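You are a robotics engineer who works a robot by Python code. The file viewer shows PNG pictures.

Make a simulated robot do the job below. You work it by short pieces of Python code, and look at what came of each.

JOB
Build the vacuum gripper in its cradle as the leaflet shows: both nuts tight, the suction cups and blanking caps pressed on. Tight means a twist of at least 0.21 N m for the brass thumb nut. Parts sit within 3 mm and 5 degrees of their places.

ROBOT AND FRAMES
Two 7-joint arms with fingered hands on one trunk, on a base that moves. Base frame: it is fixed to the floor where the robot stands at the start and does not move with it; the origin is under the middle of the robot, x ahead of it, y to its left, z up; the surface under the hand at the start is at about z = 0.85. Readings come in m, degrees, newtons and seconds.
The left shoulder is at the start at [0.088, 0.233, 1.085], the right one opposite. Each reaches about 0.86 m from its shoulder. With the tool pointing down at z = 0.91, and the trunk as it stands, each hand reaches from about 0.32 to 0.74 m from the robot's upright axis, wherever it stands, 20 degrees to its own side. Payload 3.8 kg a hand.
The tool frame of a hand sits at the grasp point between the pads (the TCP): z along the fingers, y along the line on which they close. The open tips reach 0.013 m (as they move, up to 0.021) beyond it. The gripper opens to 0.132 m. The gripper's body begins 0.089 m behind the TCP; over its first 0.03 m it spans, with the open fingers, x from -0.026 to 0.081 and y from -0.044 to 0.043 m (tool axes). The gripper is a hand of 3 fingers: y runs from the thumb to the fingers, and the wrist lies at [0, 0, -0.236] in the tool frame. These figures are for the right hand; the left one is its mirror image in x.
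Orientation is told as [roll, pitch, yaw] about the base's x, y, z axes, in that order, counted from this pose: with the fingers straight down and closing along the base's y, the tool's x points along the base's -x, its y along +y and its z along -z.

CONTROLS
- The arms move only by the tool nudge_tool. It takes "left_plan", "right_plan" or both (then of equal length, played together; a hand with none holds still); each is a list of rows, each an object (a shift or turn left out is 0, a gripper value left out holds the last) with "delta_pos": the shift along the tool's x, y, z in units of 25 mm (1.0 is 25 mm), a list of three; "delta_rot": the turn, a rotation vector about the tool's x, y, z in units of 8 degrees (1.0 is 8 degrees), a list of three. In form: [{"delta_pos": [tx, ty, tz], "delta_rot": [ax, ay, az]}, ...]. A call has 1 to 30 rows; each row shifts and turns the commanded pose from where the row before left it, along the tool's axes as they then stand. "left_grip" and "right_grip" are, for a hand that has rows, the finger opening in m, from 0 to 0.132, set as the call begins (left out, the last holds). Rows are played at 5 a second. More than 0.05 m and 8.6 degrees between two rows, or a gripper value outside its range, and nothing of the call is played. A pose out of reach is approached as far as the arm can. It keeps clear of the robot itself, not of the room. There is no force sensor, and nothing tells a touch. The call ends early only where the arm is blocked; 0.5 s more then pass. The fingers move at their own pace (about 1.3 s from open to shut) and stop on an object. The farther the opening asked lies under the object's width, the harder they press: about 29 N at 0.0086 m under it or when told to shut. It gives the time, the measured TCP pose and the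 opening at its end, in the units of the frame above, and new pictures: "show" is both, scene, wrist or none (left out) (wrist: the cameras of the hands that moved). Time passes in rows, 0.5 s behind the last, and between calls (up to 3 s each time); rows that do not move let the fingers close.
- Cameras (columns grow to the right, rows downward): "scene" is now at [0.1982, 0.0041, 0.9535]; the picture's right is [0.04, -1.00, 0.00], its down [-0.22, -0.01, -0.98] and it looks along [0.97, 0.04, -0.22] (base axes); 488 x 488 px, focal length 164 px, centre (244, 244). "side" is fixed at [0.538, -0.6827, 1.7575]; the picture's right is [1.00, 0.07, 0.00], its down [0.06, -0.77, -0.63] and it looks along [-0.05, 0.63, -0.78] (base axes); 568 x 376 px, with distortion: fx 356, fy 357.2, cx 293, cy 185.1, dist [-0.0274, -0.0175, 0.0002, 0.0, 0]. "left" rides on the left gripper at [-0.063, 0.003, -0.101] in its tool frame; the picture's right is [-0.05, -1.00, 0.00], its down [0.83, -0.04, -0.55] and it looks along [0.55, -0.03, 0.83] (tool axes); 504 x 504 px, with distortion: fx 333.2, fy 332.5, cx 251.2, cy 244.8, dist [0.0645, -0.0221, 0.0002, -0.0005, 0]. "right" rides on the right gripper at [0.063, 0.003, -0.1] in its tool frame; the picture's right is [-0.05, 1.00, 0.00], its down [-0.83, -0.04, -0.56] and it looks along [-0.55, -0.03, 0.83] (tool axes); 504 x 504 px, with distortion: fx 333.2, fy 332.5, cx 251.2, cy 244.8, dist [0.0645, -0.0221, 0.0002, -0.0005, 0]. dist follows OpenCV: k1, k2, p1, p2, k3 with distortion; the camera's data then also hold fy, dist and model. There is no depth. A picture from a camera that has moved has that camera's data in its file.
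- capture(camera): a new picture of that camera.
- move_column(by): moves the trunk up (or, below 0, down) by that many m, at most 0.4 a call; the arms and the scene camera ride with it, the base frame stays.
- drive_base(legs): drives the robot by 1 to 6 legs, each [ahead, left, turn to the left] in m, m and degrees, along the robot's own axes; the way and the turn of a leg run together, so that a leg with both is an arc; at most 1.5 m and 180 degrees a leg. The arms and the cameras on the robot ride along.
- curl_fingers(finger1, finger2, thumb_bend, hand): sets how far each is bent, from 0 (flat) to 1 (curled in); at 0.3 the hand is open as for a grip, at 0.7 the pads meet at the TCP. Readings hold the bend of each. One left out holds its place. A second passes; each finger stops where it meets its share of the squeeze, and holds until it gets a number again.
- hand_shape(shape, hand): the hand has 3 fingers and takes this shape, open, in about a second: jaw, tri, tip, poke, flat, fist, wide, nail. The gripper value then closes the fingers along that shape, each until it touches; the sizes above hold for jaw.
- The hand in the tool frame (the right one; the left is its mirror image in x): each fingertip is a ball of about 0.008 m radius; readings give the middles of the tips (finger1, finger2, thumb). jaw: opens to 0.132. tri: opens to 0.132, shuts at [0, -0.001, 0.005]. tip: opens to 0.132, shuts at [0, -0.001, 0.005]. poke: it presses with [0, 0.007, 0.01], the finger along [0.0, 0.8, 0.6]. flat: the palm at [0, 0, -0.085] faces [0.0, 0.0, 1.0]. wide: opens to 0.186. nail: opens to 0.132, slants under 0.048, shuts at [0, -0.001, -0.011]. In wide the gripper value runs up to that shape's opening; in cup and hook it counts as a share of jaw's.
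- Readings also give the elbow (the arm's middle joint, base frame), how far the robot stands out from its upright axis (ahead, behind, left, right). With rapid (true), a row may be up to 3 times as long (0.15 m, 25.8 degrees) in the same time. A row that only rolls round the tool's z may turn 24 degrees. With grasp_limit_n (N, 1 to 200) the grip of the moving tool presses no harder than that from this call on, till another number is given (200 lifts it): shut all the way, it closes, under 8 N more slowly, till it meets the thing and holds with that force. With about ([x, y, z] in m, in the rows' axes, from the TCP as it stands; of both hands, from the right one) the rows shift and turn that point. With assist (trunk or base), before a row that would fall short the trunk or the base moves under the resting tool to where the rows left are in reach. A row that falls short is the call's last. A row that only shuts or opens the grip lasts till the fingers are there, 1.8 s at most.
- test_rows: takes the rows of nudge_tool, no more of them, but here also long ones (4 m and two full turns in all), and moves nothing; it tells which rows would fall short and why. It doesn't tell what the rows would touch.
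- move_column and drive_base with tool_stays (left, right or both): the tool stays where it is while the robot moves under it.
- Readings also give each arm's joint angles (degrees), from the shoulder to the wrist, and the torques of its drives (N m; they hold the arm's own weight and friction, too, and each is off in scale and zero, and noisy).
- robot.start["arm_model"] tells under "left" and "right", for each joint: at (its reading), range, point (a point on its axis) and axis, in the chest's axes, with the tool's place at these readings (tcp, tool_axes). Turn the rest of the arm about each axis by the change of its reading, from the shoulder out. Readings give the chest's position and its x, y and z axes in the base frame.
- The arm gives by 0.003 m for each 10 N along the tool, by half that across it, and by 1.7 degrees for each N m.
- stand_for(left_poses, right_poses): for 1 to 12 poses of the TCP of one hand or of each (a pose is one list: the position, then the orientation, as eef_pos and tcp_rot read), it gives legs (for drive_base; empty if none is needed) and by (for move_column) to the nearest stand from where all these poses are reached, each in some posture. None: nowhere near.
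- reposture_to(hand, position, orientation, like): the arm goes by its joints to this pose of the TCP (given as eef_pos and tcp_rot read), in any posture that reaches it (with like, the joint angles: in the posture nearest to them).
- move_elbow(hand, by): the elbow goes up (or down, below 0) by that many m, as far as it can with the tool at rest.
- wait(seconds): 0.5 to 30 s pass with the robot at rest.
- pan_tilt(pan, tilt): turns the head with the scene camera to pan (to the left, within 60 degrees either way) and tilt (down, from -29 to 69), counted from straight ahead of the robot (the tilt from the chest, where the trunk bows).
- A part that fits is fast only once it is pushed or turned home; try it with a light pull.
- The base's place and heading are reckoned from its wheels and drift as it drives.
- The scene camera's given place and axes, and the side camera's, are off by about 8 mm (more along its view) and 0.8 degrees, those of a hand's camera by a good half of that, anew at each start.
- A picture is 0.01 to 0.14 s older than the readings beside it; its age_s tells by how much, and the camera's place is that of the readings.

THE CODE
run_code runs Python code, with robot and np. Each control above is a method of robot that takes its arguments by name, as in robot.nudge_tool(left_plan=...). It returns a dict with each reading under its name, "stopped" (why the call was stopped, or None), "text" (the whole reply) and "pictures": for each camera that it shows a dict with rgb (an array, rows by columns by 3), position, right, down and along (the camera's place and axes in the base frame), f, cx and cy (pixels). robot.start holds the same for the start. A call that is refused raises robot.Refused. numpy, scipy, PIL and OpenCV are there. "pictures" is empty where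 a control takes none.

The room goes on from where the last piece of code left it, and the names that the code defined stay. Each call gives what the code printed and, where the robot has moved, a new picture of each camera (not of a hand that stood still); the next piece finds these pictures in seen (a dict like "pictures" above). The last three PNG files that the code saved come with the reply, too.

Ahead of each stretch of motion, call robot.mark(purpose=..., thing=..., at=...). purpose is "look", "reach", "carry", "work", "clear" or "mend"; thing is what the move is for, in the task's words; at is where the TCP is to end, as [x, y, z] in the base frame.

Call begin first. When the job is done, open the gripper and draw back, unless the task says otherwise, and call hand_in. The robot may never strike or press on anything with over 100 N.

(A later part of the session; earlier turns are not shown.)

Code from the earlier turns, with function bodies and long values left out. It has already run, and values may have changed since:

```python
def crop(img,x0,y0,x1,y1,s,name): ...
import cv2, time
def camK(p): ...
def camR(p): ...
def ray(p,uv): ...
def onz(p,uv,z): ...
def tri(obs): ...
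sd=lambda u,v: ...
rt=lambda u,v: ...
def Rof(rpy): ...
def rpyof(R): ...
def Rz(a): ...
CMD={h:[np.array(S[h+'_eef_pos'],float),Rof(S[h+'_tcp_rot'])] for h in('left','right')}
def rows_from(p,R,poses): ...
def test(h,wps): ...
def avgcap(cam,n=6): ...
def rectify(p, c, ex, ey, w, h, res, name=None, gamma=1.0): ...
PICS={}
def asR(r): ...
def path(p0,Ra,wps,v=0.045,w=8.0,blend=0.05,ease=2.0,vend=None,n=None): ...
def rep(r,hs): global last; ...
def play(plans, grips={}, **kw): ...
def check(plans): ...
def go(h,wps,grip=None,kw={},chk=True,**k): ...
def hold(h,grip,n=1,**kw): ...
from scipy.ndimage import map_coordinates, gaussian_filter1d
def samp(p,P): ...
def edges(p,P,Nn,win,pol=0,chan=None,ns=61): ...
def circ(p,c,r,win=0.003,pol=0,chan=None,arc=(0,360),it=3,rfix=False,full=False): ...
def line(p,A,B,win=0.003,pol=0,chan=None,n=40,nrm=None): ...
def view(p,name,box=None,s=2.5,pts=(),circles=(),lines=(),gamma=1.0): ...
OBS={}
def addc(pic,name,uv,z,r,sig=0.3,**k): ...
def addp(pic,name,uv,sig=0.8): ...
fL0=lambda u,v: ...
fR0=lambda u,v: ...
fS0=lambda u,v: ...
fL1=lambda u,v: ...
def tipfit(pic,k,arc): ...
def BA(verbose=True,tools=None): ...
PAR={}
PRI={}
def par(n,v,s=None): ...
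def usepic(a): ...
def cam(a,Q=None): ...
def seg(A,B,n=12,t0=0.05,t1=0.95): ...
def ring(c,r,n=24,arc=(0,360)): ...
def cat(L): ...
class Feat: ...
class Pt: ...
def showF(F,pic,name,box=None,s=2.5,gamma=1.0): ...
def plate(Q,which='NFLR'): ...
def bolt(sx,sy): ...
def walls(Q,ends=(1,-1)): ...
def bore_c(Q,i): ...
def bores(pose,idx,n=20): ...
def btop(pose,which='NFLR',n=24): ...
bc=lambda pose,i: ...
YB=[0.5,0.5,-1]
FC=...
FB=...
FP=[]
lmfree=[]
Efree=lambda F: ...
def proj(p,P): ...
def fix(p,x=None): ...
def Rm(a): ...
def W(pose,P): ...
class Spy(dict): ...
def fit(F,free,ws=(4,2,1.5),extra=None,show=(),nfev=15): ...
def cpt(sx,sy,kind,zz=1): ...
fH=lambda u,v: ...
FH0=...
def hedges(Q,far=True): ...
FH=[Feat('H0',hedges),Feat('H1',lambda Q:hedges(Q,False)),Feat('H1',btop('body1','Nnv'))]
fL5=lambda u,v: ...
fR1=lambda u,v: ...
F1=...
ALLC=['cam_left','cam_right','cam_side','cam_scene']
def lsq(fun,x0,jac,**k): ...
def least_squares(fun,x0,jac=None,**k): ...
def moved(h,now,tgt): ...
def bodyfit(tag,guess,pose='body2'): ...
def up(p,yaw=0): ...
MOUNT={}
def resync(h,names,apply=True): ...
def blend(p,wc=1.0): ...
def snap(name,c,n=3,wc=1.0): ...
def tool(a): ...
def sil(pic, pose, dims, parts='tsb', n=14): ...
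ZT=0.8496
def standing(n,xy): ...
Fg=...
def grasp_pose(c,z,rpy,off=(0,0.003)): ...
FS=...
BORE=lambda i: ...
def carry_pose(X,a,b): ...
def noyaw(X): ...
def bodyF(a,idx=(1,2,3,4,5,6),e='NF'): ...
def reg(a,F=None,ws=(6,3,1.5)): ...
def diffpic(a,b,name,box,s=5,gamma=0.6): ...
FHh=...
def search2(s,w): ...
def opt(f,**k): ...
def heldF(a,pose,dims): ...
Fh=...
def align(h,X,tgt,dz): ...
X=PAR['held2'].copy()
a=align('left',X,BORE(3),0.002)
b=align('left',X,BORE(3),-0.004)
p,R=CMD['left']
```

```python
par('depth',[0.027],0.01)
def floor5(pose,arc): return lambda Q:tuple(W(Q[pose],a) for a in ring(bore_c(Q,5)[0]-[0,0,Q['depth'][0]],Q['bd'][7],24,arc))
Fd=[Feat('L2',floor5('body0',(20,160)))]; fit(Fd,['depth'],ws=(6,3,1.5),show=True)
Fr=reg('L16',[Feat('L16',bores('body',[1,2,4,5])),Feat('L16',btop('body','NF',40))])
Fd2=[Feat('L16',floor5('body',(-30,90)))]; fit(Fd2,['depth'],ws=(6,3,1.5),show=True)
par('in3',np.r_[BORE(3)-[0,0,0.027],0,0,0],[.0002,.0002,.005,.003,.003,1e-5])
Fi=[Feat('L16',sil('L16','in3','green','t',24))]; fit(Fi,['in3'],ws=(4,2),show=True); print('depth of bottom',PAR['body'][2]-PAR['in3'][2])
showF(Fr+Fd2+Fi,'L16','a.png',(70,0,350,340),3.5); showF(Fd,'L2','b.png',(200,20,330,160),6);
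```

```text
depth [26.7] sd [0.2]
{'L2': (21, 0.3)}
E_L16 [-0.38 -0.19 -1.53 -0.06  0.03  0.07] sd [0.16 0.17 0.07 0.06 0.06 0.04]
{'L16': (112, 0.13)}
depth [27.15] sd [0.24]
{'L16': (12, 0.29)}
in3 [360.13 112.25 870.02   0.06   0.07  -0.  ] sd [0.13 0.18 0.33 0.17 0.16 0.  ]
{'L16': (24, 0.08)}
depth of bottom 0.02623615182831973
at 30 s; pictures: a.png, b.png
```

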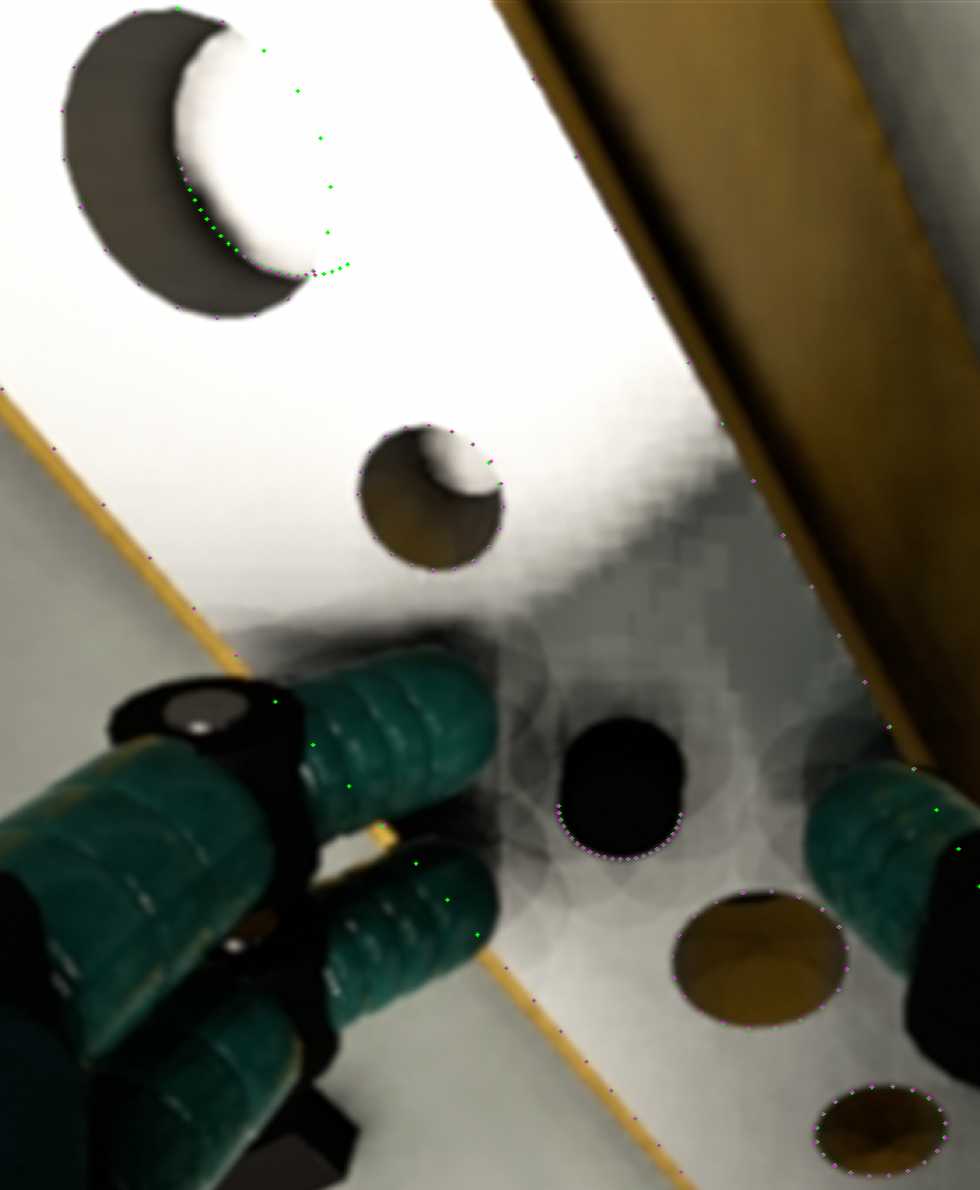

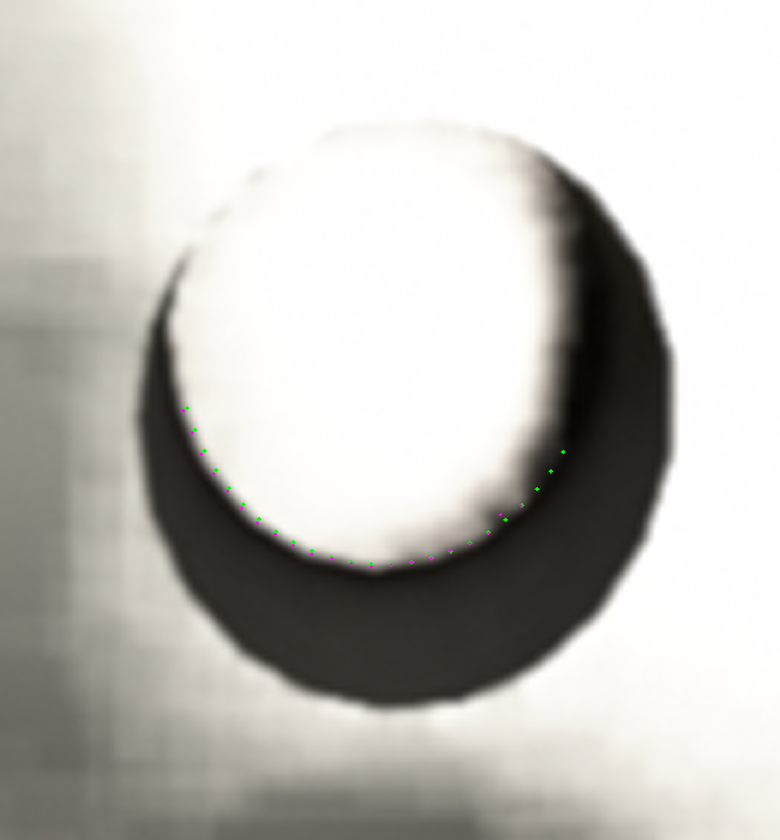

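```python
Rn=['R0','R1','R6','R7','R8','R9','R10','R13']
resync('right',['R0','R1','R9','R10','R13'])
for tilt in(0,4,7):
    g,R=grasp_pose(PAR['lm_gr1'],0.880,[0,-tilt,0])
    print(tilt,test('right',[(g+[-0.02,0,0.055],R),(g,R),(g+[0,0,0.07],R)]))
for tilt in(15,20,25,30):
    g,R=grasp_pose(PAR['lm_or2'],0.880,[0,-tilt,-14])
    print('or2',tilt,test('left',[([0.42,0.2,1.02],[0,0,-30]),(g+[-0.03,0,0.05],R),(g,R),(g+[0,0,0.03],R)])[:200])
```

```text
right shift mm [ 0.32 -0.6  -0.42] rot [-0.    0.    0.02] mount [ 0.0629  0.0031 -0.099 ]
[[-0.32  0.6   0.42  0.   -0.   -0.02 -0.76 -0.72  0.46 -0.07  0.02 -0.09]
 [ 0.18  0.9  -0.18  0.   -0.   -0.02 -0.36 -0.62  0.36 -0.1   0.03  0.06]
 [ 0.58  0.2  -0.88  0.   -0.   -0.02  0.54  0.48 -0.34  0.06 -0.   -0.01]
 [-0.42 -1.    0.22  0.   -0.    0.08  0.14  0.28 -0.34  0.04 -0.02  0.03]
 [-0.02 -0.7   0.42  0.   -0.   -0.02  0.44  0.58 -0.14  0.06 -0.02 -0.  ]]
0 right hand would fall short: row 2, 3 (row 2: the arm is stretched; short by 0.009 m and 0.0 degrees; no clear posture reaches the last pose from here; it does with the base 0.1 m ahead and 0.0 to the left; it does with the tool turned by [0.0, -15.0, 0.0] degrees about the base axes; with assist the robot looks for a place from which the rows are in reach)
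right fingertips at the last pose, as now bent (base frame): [[0.699, -0.218, 0.946], [0.723, -0.218, 0.946], [0.711, -0.367, 0.947]]
4 every row is in reach
right fingertips at the last pose, as now bent (base frame): [[0.699, -0.218, 0.945], [0.723, -0.218, 0.946], [0.711, -0.367, 0.947]]
7 every row is in reach
right fingertips at the last pose, as now bent (base frame): [[0.699, -0.218, 0.944], [0.723, -0.218, 0.947], [0.711, -0.367, 0.947]]
or2 15 left hand would fall short: row 3, 4 (row 3: the arm is stretched; short by 0.06 m and 0.0 degrees; no clear posture reaches the last pose from here; it does with the base 0.1 m ahead and 0.0 to the l
or2 20 left hand would fall short: row 3, 4 (row 3: the arm is stretched; short by 0.014 m and 0.0 degrees; no clear posture reaches the last pose from here; it does with the base 0.1 m ahead and 0.0 to the 
or2 25 every row is in reach
left fingertips at the last pose, as now bent (base frame): [[0.795, 0.078, 0.911], [0.774, 0.084, 0.9], [0.772, 0.033, 0.906]]
or2 30 every row is in reach
left fingertips at the last pose, as now bent (base frame): [[0.795, 0.078, 0.912], [0.775, 0.083, 0.9], [0.772, 0.033, 0.907]]
at 30 s; pictures: scene, side
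```

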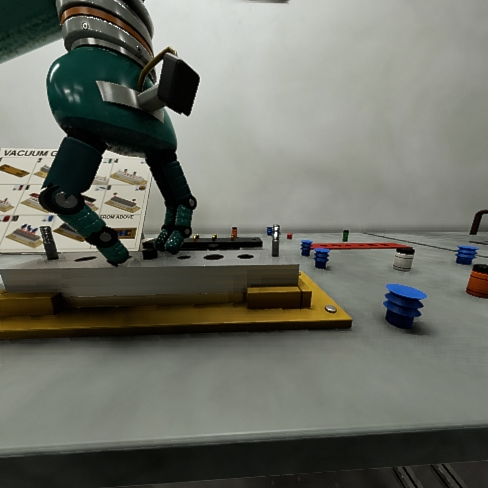

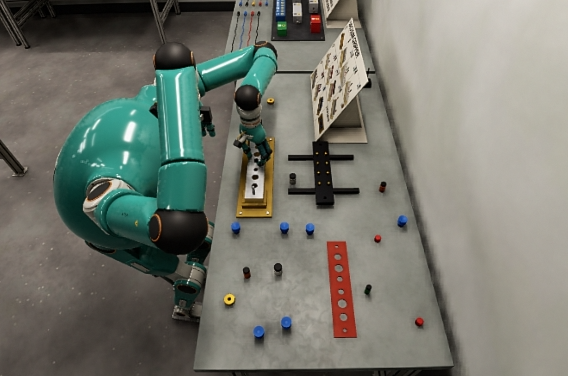

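```python
def both(Lw,Rw,grips={},kl={},kr={},**kw):
    a=path(*CMD['left'],Lw,**kl); b=path(*CMD['right'],Rw,**kr); pl={'left':a,'right':b}
    if not check(pl): raise RuntimeError('reach')
    return play(pl,grips,**kw)
g,R=grasp_pose(PAR['lm_gr1'],0.880,[0,-6,0]); p=CMD['left'][0]
robot.mark(purpose='reach',thing='green cartridge',at=list(g))
r=both([(p+[0,0,0.075],None),([0.42,0.33,1.02],[0,0,-45])],[(g+[-0.07,0.02,0.11],R),(g+[-0.012,0,0.05],R)],grips={'right':0.036},kr=dict(vend=0.015))
snap('R17','right',4); snap('H17','scene'); snap('S17','side'); snap('L17','left')
view(PICS['R17'],'a.png',s=2.2);
```

```text
t=33.7 left pos [0.4222, 0.3294, 1.021] rot [0.0, 0.1, -45.3] gap 0.0311 err mm [ 2.2 -0.6  1. ] deg [ 0.1  0.1 -0.3]
   q [105.7, 96.5, -51.8, 113.6, -67.9, 105.9, -87.2] tau [7.16, 4.1, 7.4, -1.01, -0.03, -0.01, 0.01] bend [0.61, 0.61, 0.61] tips [[-0.0119, 0.023, 0.0048], [0.0117, 0.0229, 0.0052], [-0.0001, -0.0249, 0.0041]]
t=33.7 right pos [0.699, -0.2923, 0.9314] rot [0.2, -6.0, 0.1] gap 0.0372 err mm [1.  0.4 1.4] deg [0.2 0.  0.1]
   q [115.6, 53.3, -73.9, 45.4, 91.9, -91.2, -72.1] tau [16.91, 5.44, 4.66, 0.21, -0.18, 0.24, 0.03] bend [0.6, 0.6, 0.59] tips [[0.0119, 0.0241, 0.0044], [-0.0116, 0.0253, 0.0044], [-0.0002, -0.0274, 0.0038]]
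at 34 s; pictures: scene, right, left, side, a.png
```

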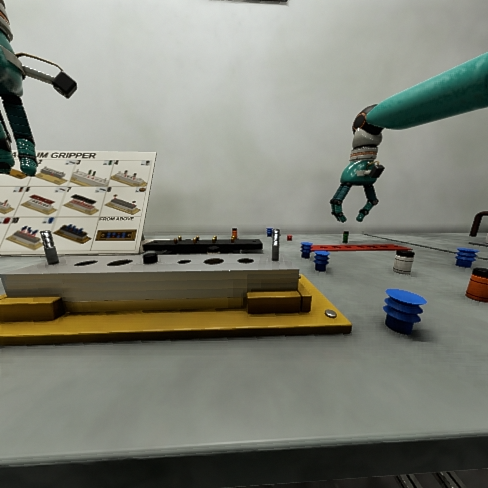

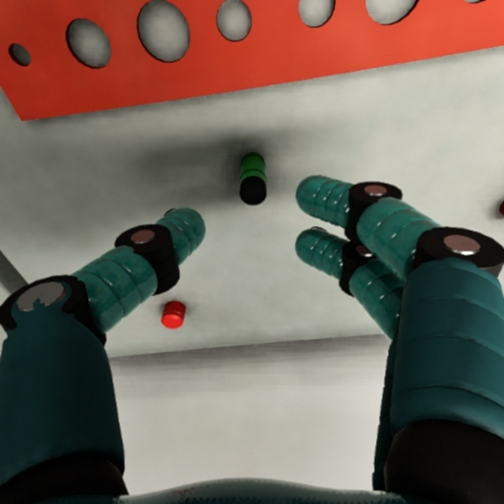

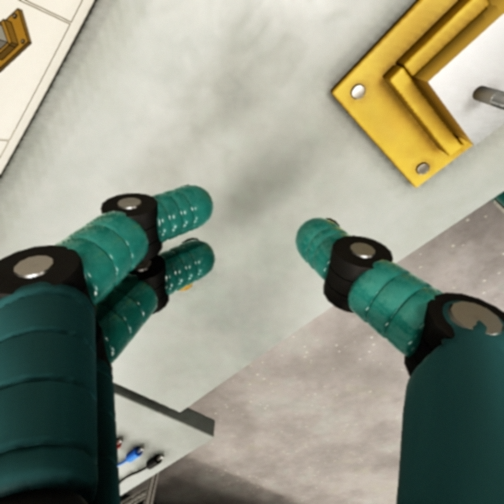

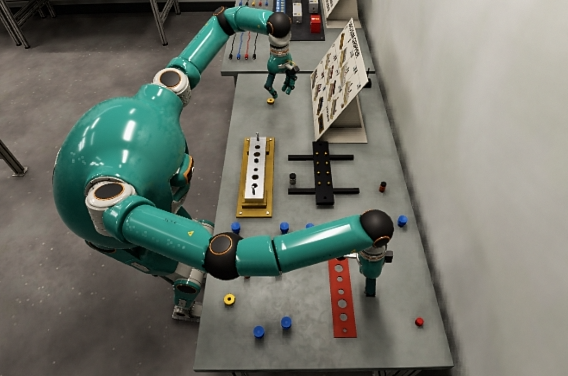

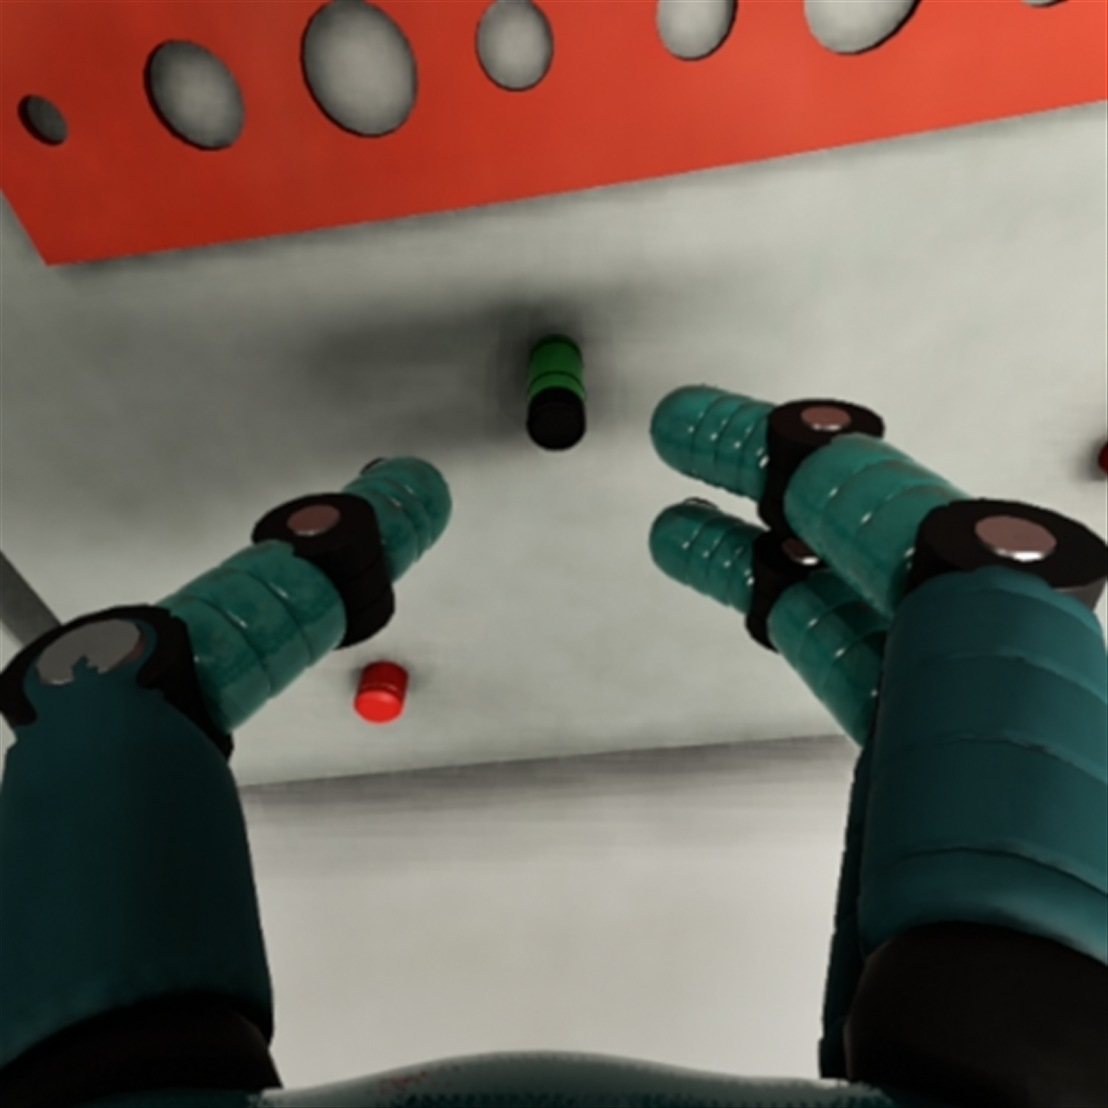

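```python
par('ball',[0.0083,0.0],[0.001,0.001])
def tipF(a,ks=(0,1,2)):
    p=PICS[a]; h=p['cam']; sx=1 if h=='right' else -1; m,M=MOUNT[h]; F=[]
    par('ty_'+a,p['tips'][:,1],0.0005)
    for k in ks:
        def fn(Q,k=k):
            c=cam(a,Q); x=Q['cam_'+h]; Rn=c['_R']@cv2.Rodrigues(x[3:].copy())[0].T; R=Rn@M.T; t=c['position']-Rn@x[:3]-R@m
            sy=-1 if k==2 else 1; dirn=np.array([0,-sy*0.66,0.75])
            C=t+R@(np.array([[0.012*sx,-0.012*sx,0][k],Q['ty_'+a][k],[0.005,0.005,0.004][k]])+Q['ball'][1]*dirn)
            v=C-c['position']; D=np.linalg.norm(v); v/=D; e1=R@dirn; e1-=v*(e1@v); e1/=np.linalg.norm(e1); e2=np.cross(v,e1); r=Q['ball'][0]
            an=np.radians(np.linspace(-65,65,14)); f=lambda an:C-v*r*r/D+r*np.sqrt(1-(r/D)**2)*(np.cos(an)[:,None]*e1+np.sin(an)[:,None]*e2)
            return f(an),f(an+.01)
        F.append(opt(Feat(a,fn),teal=2))
    return F
par('gask',[0.6405,-0.2753,0.8516,0,0,np.radians(5.0)],[.01,.01,.002,1e-4,1e-4,.05])
par('gd',[0.028,0.135,0.002,0.0078,0.0118,0.0096,0.0045,0.1178],0.002)
def gholes(pose,idx=range(8),n=20,far=None):
    def fn(Q):
        d=Q['bd'];g=Q['gd']; ys=[g[7],d[5],d[4],d[3],-d[3],-d[4],-d[5],-g[7]]; rs=[g[6],g[5],g[4],g[3],g[3],g[4],g[5],g[6]]
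        return tuple(W(Q[pose],a) for a in cat([ring([0,ys[i],0],rs[i],n) for i in idx]))
    return fn
def gtop(pose,which='NFLR',n=24):
    def fn(Q):
        w,l=Q['gd'][:2]; E=dict(N=seg([-w,-l,0],[-w,l,0],n),F=seg([w,-l,0],[w,l,0],n),L=seg([-w,l,0],[w,l,0],8),R=seg([-w,-l,0],[w,-l,0],8))
        return tuple(W(Q[pose],a) for a in cat([E[k] for k in which]))
    return fn
RED=[1,-0.5,-0.5]
FG=[Feat('R0',gtop('gask'),chan=RED),Feat('R0',gholes('gask'),chan=RED),Feat('S0',gtop('gask'),chan=RED),Feat('S0',gholes('gask',n=10),chan=RED)]
fit(FG,['gask'],ws=(3,2),show=True)
FG+=[Feat('R17',gtop('gask','FR'),chan=RED),Feat('R17',gholes('gask'),chan=RED)]
fit(FG,['gask','gd','E_R17'],ws=(8,4,2),show=True)
standing('gr1',onz(cam('R17'),(252.7,191),ZT+0.034))
Fg1=[Feat('R17',sil('R17','gr1','green','tsbk')),Feat('R0',sil('R0','gr1','green','tsb')),Pt('S0',lambda Q:Q['gr1'][:3]+[0,0,Q['green'][1]],OBS[('S0','gr1')][0],.6)]
fit(Fg1[:1],['gr1'],ws=(3,1.5),show=True)
FT=tipF('R17')+tipF('L11')+tipF('L10')
for f in FT: f.search(5)
showF(FG+Fg1+FT,'R17','a.png',(0,0,504,300),2.6); showF(FT,'L11','b.png',(140,160,380,300),5);
```

```text
gask [ 640.18 -276.65  847.58    0.      0.      4.74] sd [0.14 0.1  0.16 0.01 0.01 0.07]
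{'R0': (224, 0.22), 'S0': (144, 0.17)}
gask [ 640.2  -276.68  847.61    0.      0.      4.88] sd [0.14 0.1  0.16 0.01 0.01 0.05]
gd [ 28.04 135.08   2.     7.67  11.61   9.62   4.44 118.13] sd [0.06 0.15 2.   0.04 0.05 0.05 0.05 0.1 ]
E_R17 [ 0.8  -1.9   0.31  0.14 -0.04  0.21] sd [0.24 0.23 0.24 0.08 0.07 0.06]
{'R0': (224, 0.24), 'S0': (144, 0.14), 'R17': (117, 0.1)}
gr1 [ 708.35 -290.3   849.44    0.     -0.      0.  ] sd [0.16 0.05 0.27 0.   0.   0.  ]
{'R17': (60, 0.16)}
at 34 s; pictures: a.png, b.png
```

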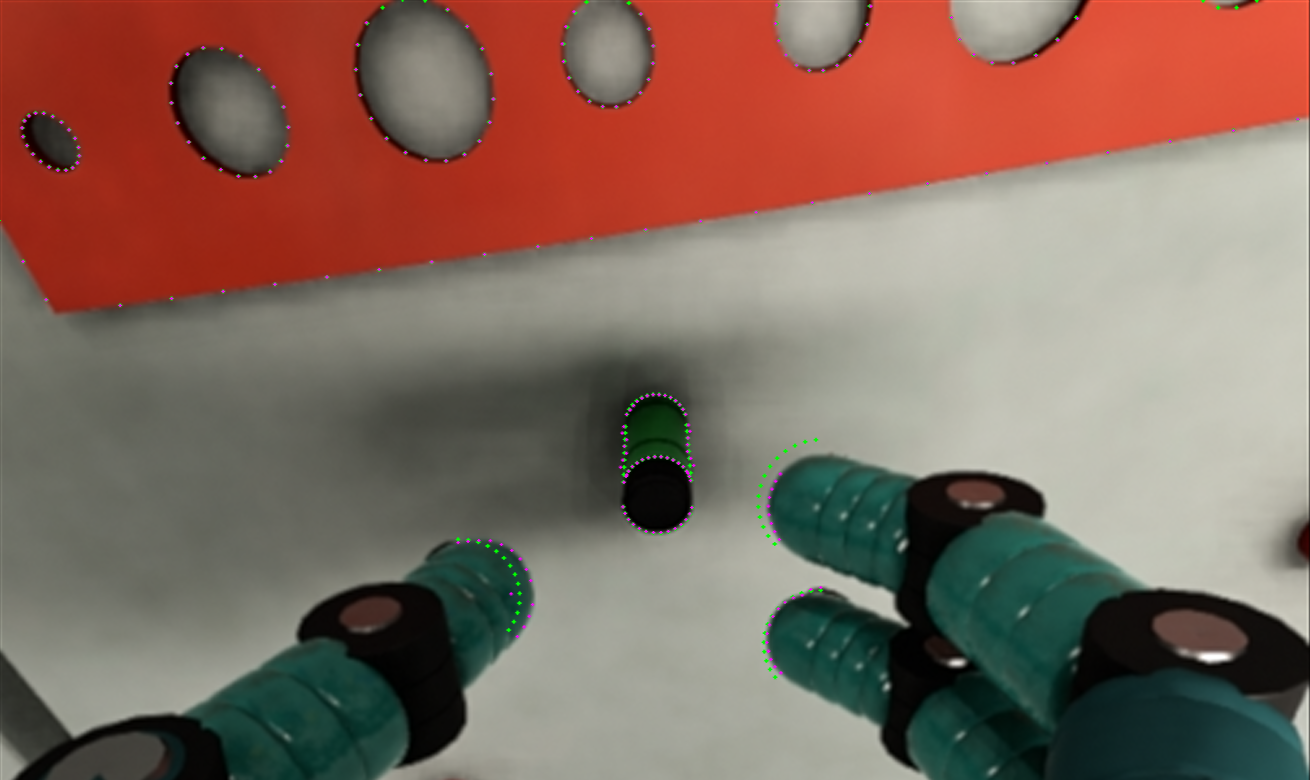

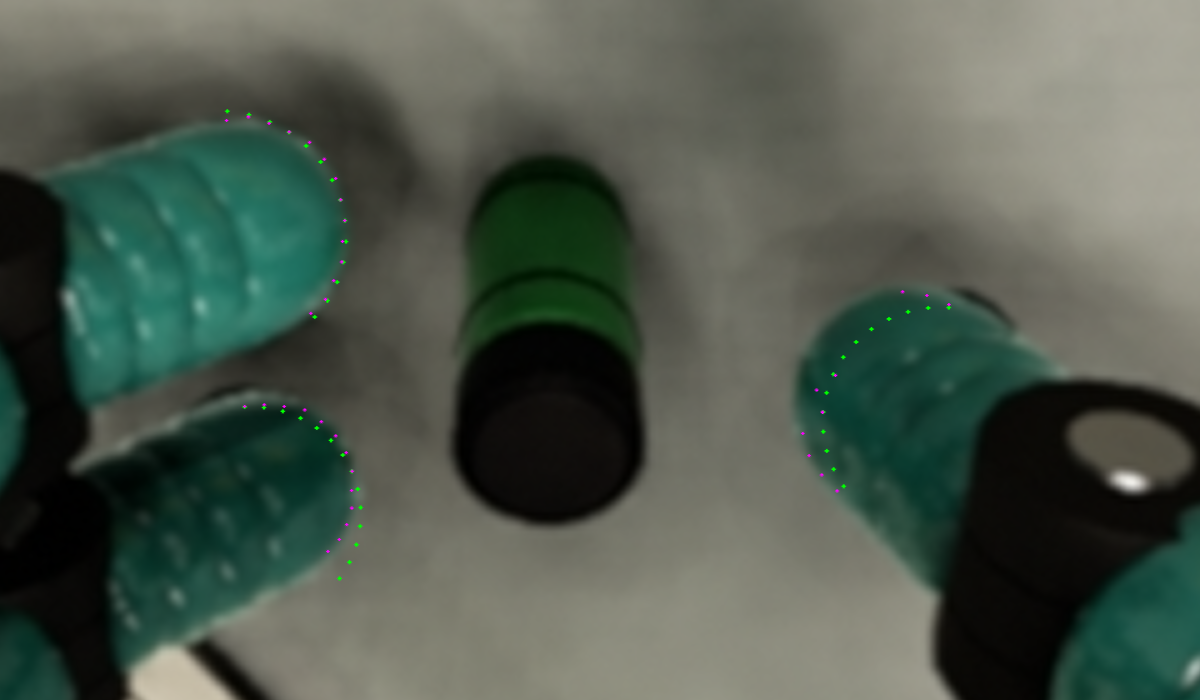

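```python
par('ball',[0.0078,0.0,0.009,0.0],[0.001,0.001,0.001,0.001])
def tipF(a,ks=(0,1,2)):
    p=PICS[a]; h=p['cam']; sx=1 if h=='right' else -1; m,M=MOUNT[h]; F=[]
    par('ty_'+a,p['tips'][:,1],0.0005)
    for k in ks:
        def fn(Q,k=k):
            c=cam(a,Q); x=Q['cam_'+h]; Rn=c['_R']@cv2.Rodrigues(x[3:].copy())[0].T; R=Rn@M.T; t=c['position']-Rn@x[:3]-R@m
            sy=-1 if k==2 else 1; dirn=np.array([0,-sy*0.66,0.75]); r,o=Q['ball'][2:] if k==2 else Q['ball'][:2]
            C=t+R@(np.array([[0.012*sx,-0.012*sx,0][k],Q['ty_'+a][k],[0.005,0.005,0.004][k]])+o*dirn)
            v=C-c['position']; D=np.linalg.norm(v); v/=D; e1=R@dirn; e1-=v*(e1@v); e1/=np.linalg.norm(e1); e2=np.cross(v,e1)
            an=np.radians(np.linspace(-60,60,12)); f=lambda an:C-v*r*r/D+r*np.sqrt(1-(r/D)**2)*(np.cos(an)[:,None]*e1+np.sin(an)[:,None]*e2)
            return f(an),f(an+.01)
        F.append(opt(Feat(a,fn,sig=0.8,chan=[1,-0.4,-0.3]),teal=2,thr=2))
    return F
for a in('L0','L1','L2','L5','L9','R0','R1','R10','R13'):
    blend(PICS[a],wc=1.0 if a!='L5' else 0.5); PAR['E_'+a]*=0
tp=['R17','L11','L10','L17']; FT=sum([tipF(a) for a in tp],[])+tipF('L2',(0,1))
tys=['ty_'+a for a in tp+['L2']]
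fit(FT,['ball']+tys,ws=(5,3),show=['ball'])
par('zt',[0.8496],0.01)
for n in('gr1','gr2'): PRI[n][1][2]=0.01
PRI['gask'][1][2]=0.01; PRI['gd'][0][2]=0.002; PRI['gd'][1][2]=0.0005
PRI['bd'][0][:3]=[0.028,0.135,0.04]; PRI['bd'][1][:3]=[0.0002,0.0004,0.0003]; PRI['cd'][1][2]=0.0005
def flat(Q):
    z=Q['zt'][0]; return np.array([Q['gr1'][2]-z,Q['gr2'][2]-z,Q['gask'][2]-Q['gd'][2]-z,Q['crad'][2]-Q['cd'][2]-z,Q['body'][2]-Q['bd'][2]-Q['crad'][2]])/0.0001
FL=[Feat('L13',bores('body',[4,5])),Feat('L13',btop('body','NF',40)),Feat('L13',lambda Q:plate(Q,'NF'),chan=YB),Feat('L16',bores('body',[1,2,4,5])),Feat('L16',btop('body','NF',40)),Feat('L17',lambda Q:plate(Q,'FL'),chan=YB),Feat('L17',lambda Q:plate(Q,'N'),chan=YB),Feat('L11',sil('L11','gr2','green','tsbk'))]
PRI['body'][1][:3]=0.01
ALLF=FC+FB+FP+FH0+FH+F1+FS+FL+FG+Fg+Fg1+FT
objs=['crad','cd','cw','body0','body1','body','bd','gask','gd','gr1','gr2','green','ball','zt']
t0=time.time()
fit(ALLF,ALLC+objs+lmfree+tys+Efree(ALLF),ws=(3,2,1.5),extra=flat,show=ALLC+objs+Efree(ALLF)); print(time.time()-t0)
showF(ALLF,'R17','a.png',(0,0,504,300),2.6); showF(FT,'L11','b.png',(140,160,380,300),5);
```

```text
ball [6.85 1.75 8.65 2.22] sd [0.16 0.25 0.22 0.35]
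{'R17': (36, 0.81), 'L11': (36, 0.45), 'L10': (36, 0.47), 'L17': (36, 0.41), 'L2': (23, 0.8)}
cam_left [-0.   -3.56 -4.02 -0.07 -0.07  0.17] sd [0.22 0.15 0.49 0.04 0.06 0.06]
cam_right [  1.13   2.05 -11.86  -0.22  -0.6    0.12] sd [0.33 0.25 0.58 0.08 0.07 0.07]
cam_side [-3.06 -1.94 -6.49  0.11  0.33 -0.25] sd [3.04 3.07 1.49 0.15 0.15 0.11]
cam_scene [ 2.14 -0.53 -3.19 -0.08 -0.19  0.07] sd [0.55 0.65 0.48 0.13 0.11 0.06]
crad [360.57  93.46 859.33  -0.    -0.     4.85] sd [0.25 0.27 0.52 0.   0.   0.06]
cd [ 54.63 174.71   5.28  42.11 162.19   2.53   4.5 ] sd [0.06 0.2  0.15 0.18 0.27 0.41 3.  ]
cw [ 28.84 135.96   9.22  17.75  85.37] sd [0.08 0.17 0.08 0.1  0.14]
body0 [664.22 119.47 905.25   0.     0.     4.91] sd [0.31 0.35 0.55 0.01 0.01 0.07]
body1 [363.02  92.56 924.51   1.73  -0.24   4.86] sd [0.25 0.3  0.51 0.05 0.2  0.07]
body [361.04  93.51 900.04   0.    -0.     4.81] sd [0.24 0.29 0.51 0.01 0.01 0.06]
bd [ 28.15 135.59  40.43  18.03  50.08  85.16   7.11  11.12   8.93 117.5   31.  ] sd [0.04 0.17 0.12 0.03 0.06 0.1  0.02 0.02 0.03 3.   3.  ]
gask [ 638.48 -278.9   854.92   -0.      0.      4.88] sd [0.5  0.41 0.56 0.01 0.01 0.08]
gd [ 28.02 135.26   0.99   7.67  11.62   9.63   4.45 118.21] sd [0.07 0.21 0.3  0.04 0.05 0.05 0.05 0.16]
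gr1 [ 707.97 -292.41  853.96    0.      0.     -0.  ] sd [0.54 0.44 0.53 0.   0.   0.  ]
gr2 [491.29 309.81 853.94  -0.    -0.     0.  ] sd [0.37 0.39 0.53 0.   0.   0.  ]
green [ 6.68 34.05  6.72 27.94] sd [0.05 0.19 0.07 0.24]
ball [7.24 0.34 8.55 0.27] sd [0.15 0.32 0.19 0.37]
zt [853.97] sd [0.53]
E_H0 [-0.13  0.17  0.09  0.02  0.04  0.05] sd [0.35 0.34 0.33 0.08 0.07 0.06]
E_H1 [ 0.23  0.02  0.05 -0.03 -0.02 -0.04] sd [0.36 0.34 0.33 0.08 0.07 0.06]
E_H10 [-0.08 -0.2  -0.15  0.01 -0.02 -0.01] sd [0.36 0.34 0.33 0.08 0.07 0.06]
E_L0 [-0.04  0.27  0.56 -0.05 -0.03  0.01] sd [0.37 0.37 0.33 0.06 0.06 0.05]
E_L1 [ 0.48  0.14 -0.16 -0.03  0.08 -0.01] sd [0.33 0.32 0.3  0.06 0.06 0.06]
E_L10 [-0.23  0.3   0.02 -0.03 -0.02 -0.  ] sd [0.36 0.34 0.45 0.08 0.08 0.08]
E_L11 [-0.47  0.35 -0.01 -0.02 -0.01  0.01] sd [0.34 0.3  0.38 0.08 0.08 0.08]
E_L13 [ 0.02 -0.04  0.36  0.01 -0.01 -0.  ] sd [0.27 0.27 0.24 0.07 0.06 0.05]
E_L16 [-0.74 -0.11 -0.31 -0.02 -0.02  0.01] sd [0.27 0.26 0.23 0.07 0.07 0.05]
E_L17 [ 0.56  0.39  0.54 -0.05 -0.    0.07] sd [0.39 0.4  0.45 0.07 0.07 0.08]
E_L2 [ 0.14  0.26 -0.32  0.02 -0.01 -0.08] sd [0.3  0.26 0.3  0.05 0.07 0.06]
E_L5 [ 0.09  0.02  0.51  0.08 -0.    0.01] sd [0.27 0.27 0.24 0.05 0.06 0.06]
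E_L9 [-0.12 -0.04  0.43  0.03  0.03 -0.03] sd [0.24 0.24 0.22 0.05 0.06 0.05]
E_R0 [ 0.4   0.13 -0.13 -0.04 -0.04 -0.04] sd [0.39 0.42 0.4  0.06 0.06 0.06]
E_R1 [-0.02  0.39  0.11 -0.05  0.02  0.02] sd [0.42 0.41 0.44 0.07 0.06 0.07]
E_R10 [ 0.01 -0.11  0.13  0.05 -0.02  0.01] sd [0.42 0.42 0.44 0.07 0.06 0.07]
E_R17 [-0.22  0.4  -0.08 -0.02 -0.01  0.03] sd [0.4  0.38 0.41 0.08 0.07 0.06]
{'L0': (173, 0.13), 'R0': (418, 0.17), 'S0': (220, 0.1), 'L1': (209, 0.23), 'L2': (172, 0.15), 'H0': (139, 0.28), 'H1': (135, 0.31), 'L5': (173, 0.13), 'R1': (108, 0.16), 'L9': (171, 0.14), 'R10': (130, 0.3), 'H10': (105, 0.15), 'L13': (112, 0.09), 'L16': (112, 0.1), 'L17': (56, 0.18), 'L11': (96, 0.14), 'R17': (212, 0.12), 'L10': (95, 0.14)}
21.420769453048706
at 34 s; pictures: a.png, b.png
```

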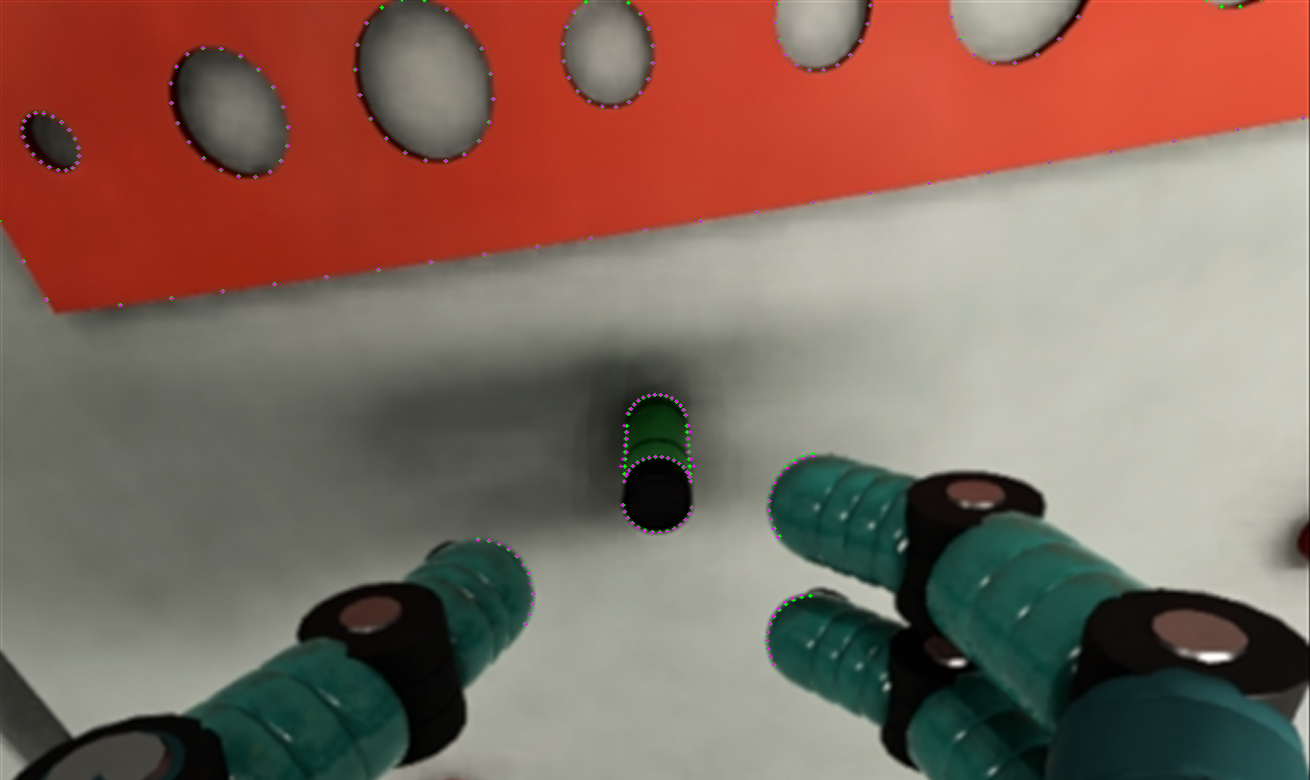

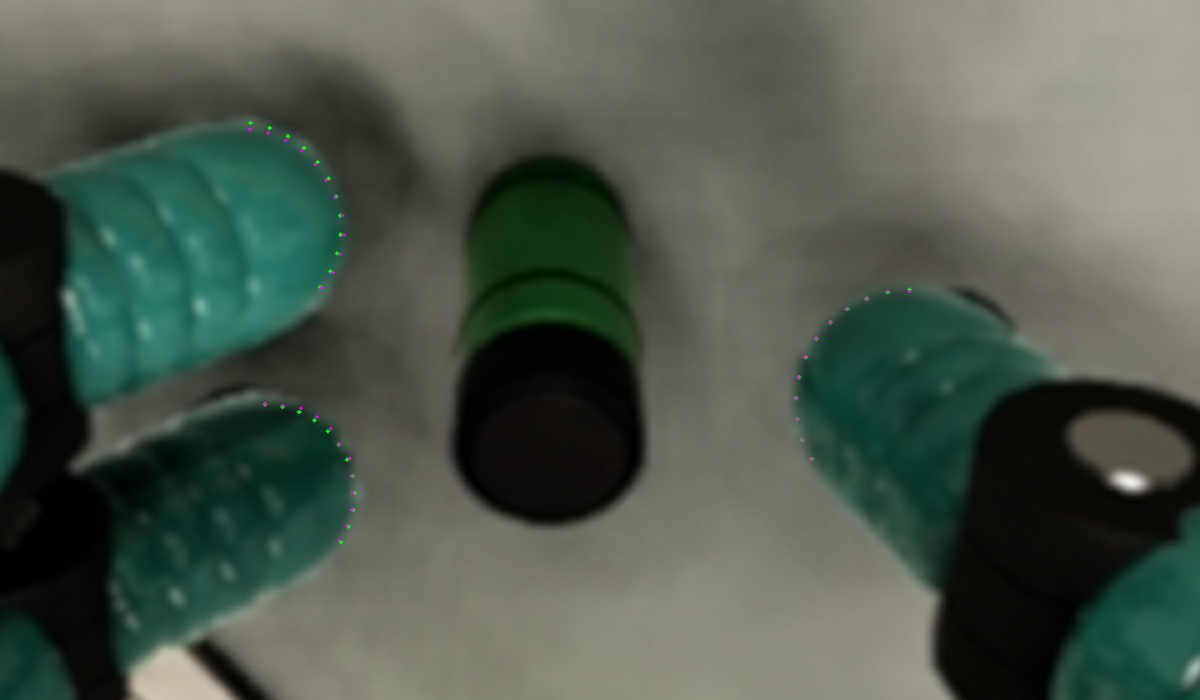

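```python
for c in ALLC: PRI[c][1][2]=0.012
PRI['gd'][0][2]=0.0022; PRI['gd'][1][2]=0.0003
fit(ALLF,ALLC+objs+lmfree+tys+Efree(ALLF),ws=(1.5,),extra=flat,show=ALLC+['body','gask','gd','gr1','zt'])
ZT=PAR['zt'][0]
def intool(a,P): t,Q=tool(a); return Q.T@(np.array(P)-t)
def cmd_err(a): return tool(a)[0]-PICS[a]['cmd'][0]
print('cmd err',cmd_err('R17')*1000)
g,R=grasp_pose(PAR['gr1'],ZT+0.034-0.003,[0,-6,0],off=(0,0.004))
# put the axis through the middle of the tips (4.7 mm beyond the TCP)
def grasp2(c,zball,rpy,oy):
    R=asR(rpy); return np.array([c[0],c[1],zball])-R@np.array([0,oy,0.0047]),R
g,R=grasp2(PAR['gr1'],ZT+0.034-0.009,[0,-6,0],0.004); g-=0.5*cmd_err('R17')
r=go('right',[(g+[0,0,0.022],R),(g,R)],v=0.02,vend=0.006,blend=0.015)
snap('R18','right',4)
F=[Feat('R18',sil('R18','gr1','green','tsbk'))]; fit(F,['E_R18'],ws=(6,3,1.5),show=True)
print('grip point in tool',intool('R18',PAR['gr1'][:3]+[0,0,0.025])*1000)
showF(F,'R18','a.png',(140,130,380,330),4.5);
```

```text
cam_left [ 0.05 -3.48 -4.4  -0.07 -0.08  0.19] sd [0.22 0.16 0.49 0.04 0.06 0.06]
cam_right [  1.09   2.18 -12.67  -0.22  -0.62   0.12] sd [0.34 0.25 0.58 0.08 0.07 0.07]
cam_side [-3.74 -2.75 -7.06  0.08  0.36 -0.23] sd [3.04 3.09 1.53 0.15 0.15 0.11]
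cam_scene [ 2.2  -0.79 -3.48 -0.07 -0.17  0.07] sd [0.55 0.66 0.48 0.13 0.11 0.06]
body [360.95  93.42 900.34   0.    -0.     4.79] sd [0.24 0.29 0.51 0.01 0.01 0.06]
gask [ 638.11 -279.19  855.68   -0.      0.      4.87] sd [0.49 0.42 0.55 0.01 0.01 0.08]
gd [ 28.03 135.27   1.56   7.67  11.63   9.63   4.45 118.24] sd [0.07 0.21 0.24 0.04 0.05 0.05 0.05 0.16]
gr1 [ 707.87 -292.74  854.21    0.      0.      0.  ] sd [0.54 0.44 0.54 0.   0.   0.  ]
zt [854.19] sd [0.53]
{'L0': (173, 0.14), 'R0': (418, 0.17), 'S0': (220, 0.1), 'L1': (209, 0.22), 'L2': (172, 0.15), 'H0': (139, 0.28), 'H1': (135, 0.31), 'L5': (173, 0.13), 'R1': (108, 0.16), 'L9': (171, 0.14), 'R10': (130, 0.3), 'H10': (105, 0.15), 'L13': (112, 0.09), 'L16': (112, 0.1), 'L17': (56, 0.16), 'L11': (96, 0.14), 'R17': (212, 0.11), 'L10': (95, 0.14)}
cmd err [ 0.6579 -0.0695  1.3829]
t=35.1 right pos [0.7089, -0.2965, 0.8847] rot [0.1, -6.1, 0.1] gap 0.0372 err mm [1.8 0.2 1.5] deg [ 0.1 -0.1  0.1]
   q [111.4, 50.9, -73.4, 42.1, 90.5, -87.0, -74.1] tau [17.45, 6.07, 4.6, 0.24, -0.14, 0.2, 0.06] bend [0.6, 0.6, 0.59] tips [[0.0119, 0.0241, 0.0044], [-0.0116, 0.0253, 0.0044], [-0.0002, -0.0274, 0.0038]]
E_R18 [ 0.04  0.45  0.5  -0.03  0.04  0.04] sd [0.19 0.18 0.34 0.08 0.08 0.08]
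{'R18': (55, 0.23)}
grip point in tool [1.2507 3.8708 5.0069]
at 35 s; pictures: scene, right, side, a.png
```

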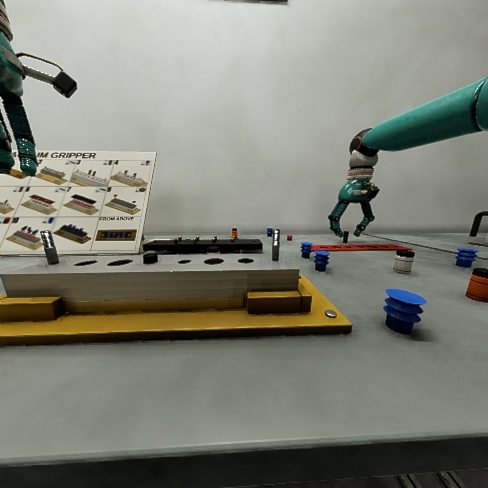

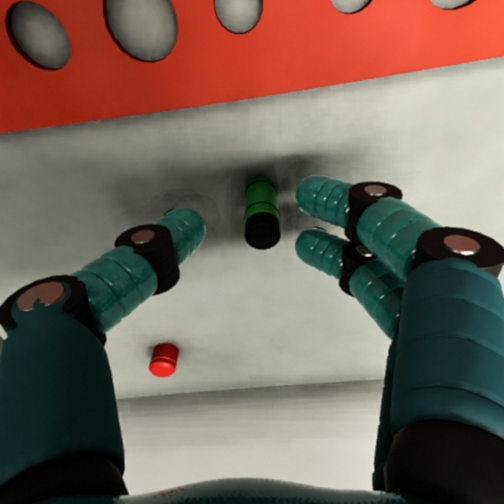

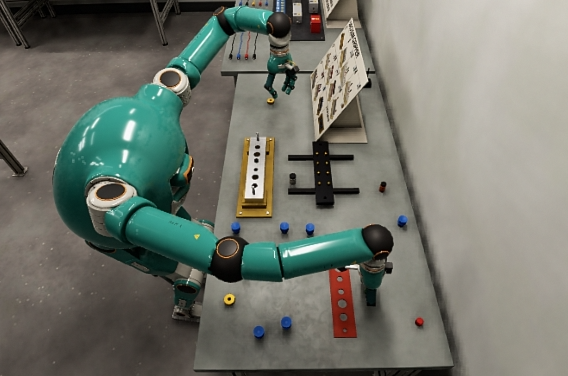

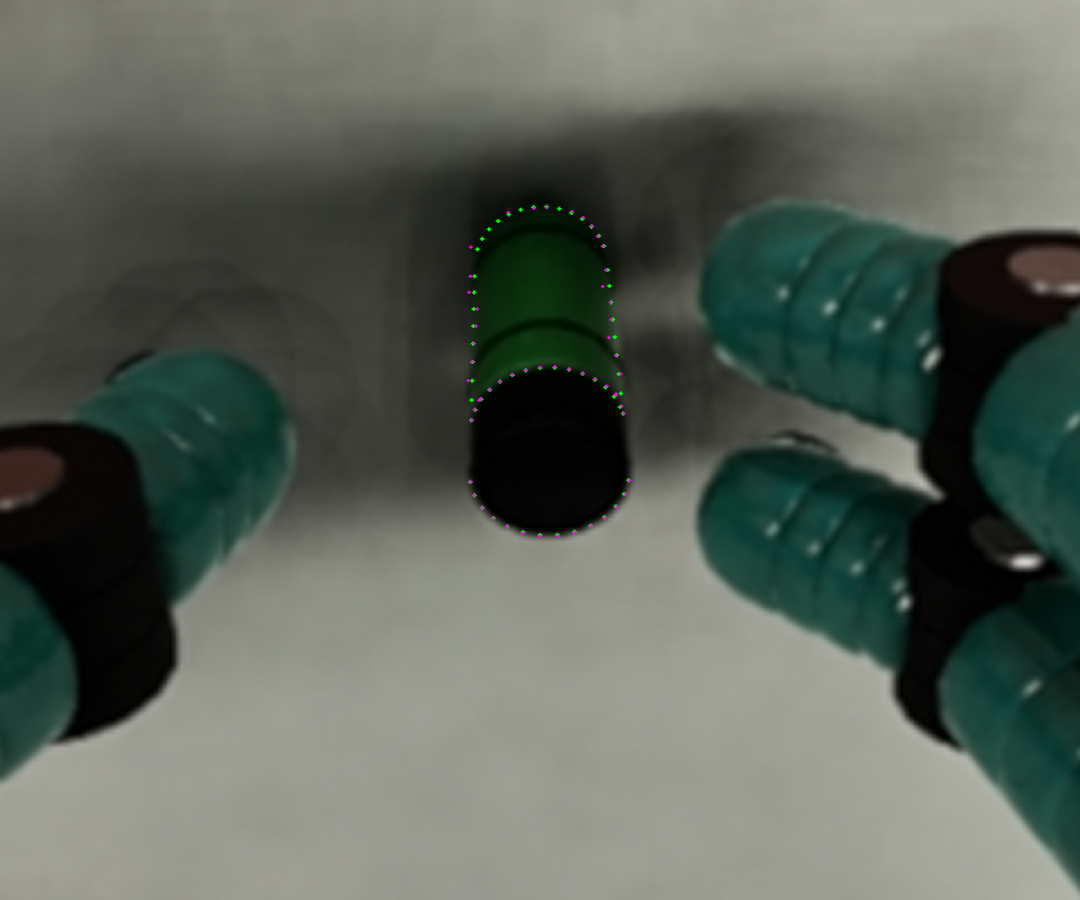

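```python
def closeon(h,d,N=7):
    p,R=CMD[h]; q=p+R@np.array(d,float); r=play({h:[(q,R)]*6},{h:0.0},grasp_limit_n=N); return r
r=closeon('right',[0.0012,0,0])
snap('R19','right',5)
par('held',PAR['gr1'],[.003,.003,.0005,.04,.04,1e-5]); PAR['E_R19']=PAR['E_R18'].copy()
Fh=heldF('R19','held','green'); fit(Fh,['held'],ws=(4,2,1.5),show=True); print(PAR['gr1'])
showF(Fh,'R19','a.png',(200,150,320,280),8,gamma=0.6);
```

```text
t=36.8 right pos [0.7065, -0.2969, 0.8851] rot [0.1, -6.1, 0.0] gap 0.0003 err mm [ 0.6 -0.2  2.1] deg [ 0.1 -0.1  0. ]
   q [111.4, 51.3, -73.4, 42.8, 90.5, -87.0, -73.7] tau [16.95, 5.29, 4.44, -0.07, -0.13, 0.14, 0.0] bend [0.7, 0.68, 0.7] tips [[0.0123, 0.008, 0.0057], [-0.0125, 0.0109, 0.0057], [-0.0002, -0.012, 0.0054]]
held [ 706.63 -293.87  854.95    0.51   -1.2    -0.  ] sd [0.25 0.13 0.33 0.27 0.34 0.  ]
{'R19': (62, 0.15)}
[ 0.7079 -0.2927  0.8542  0.      0.      0.    ]
at 37 s; pictures: scene, right, side, a.png
```

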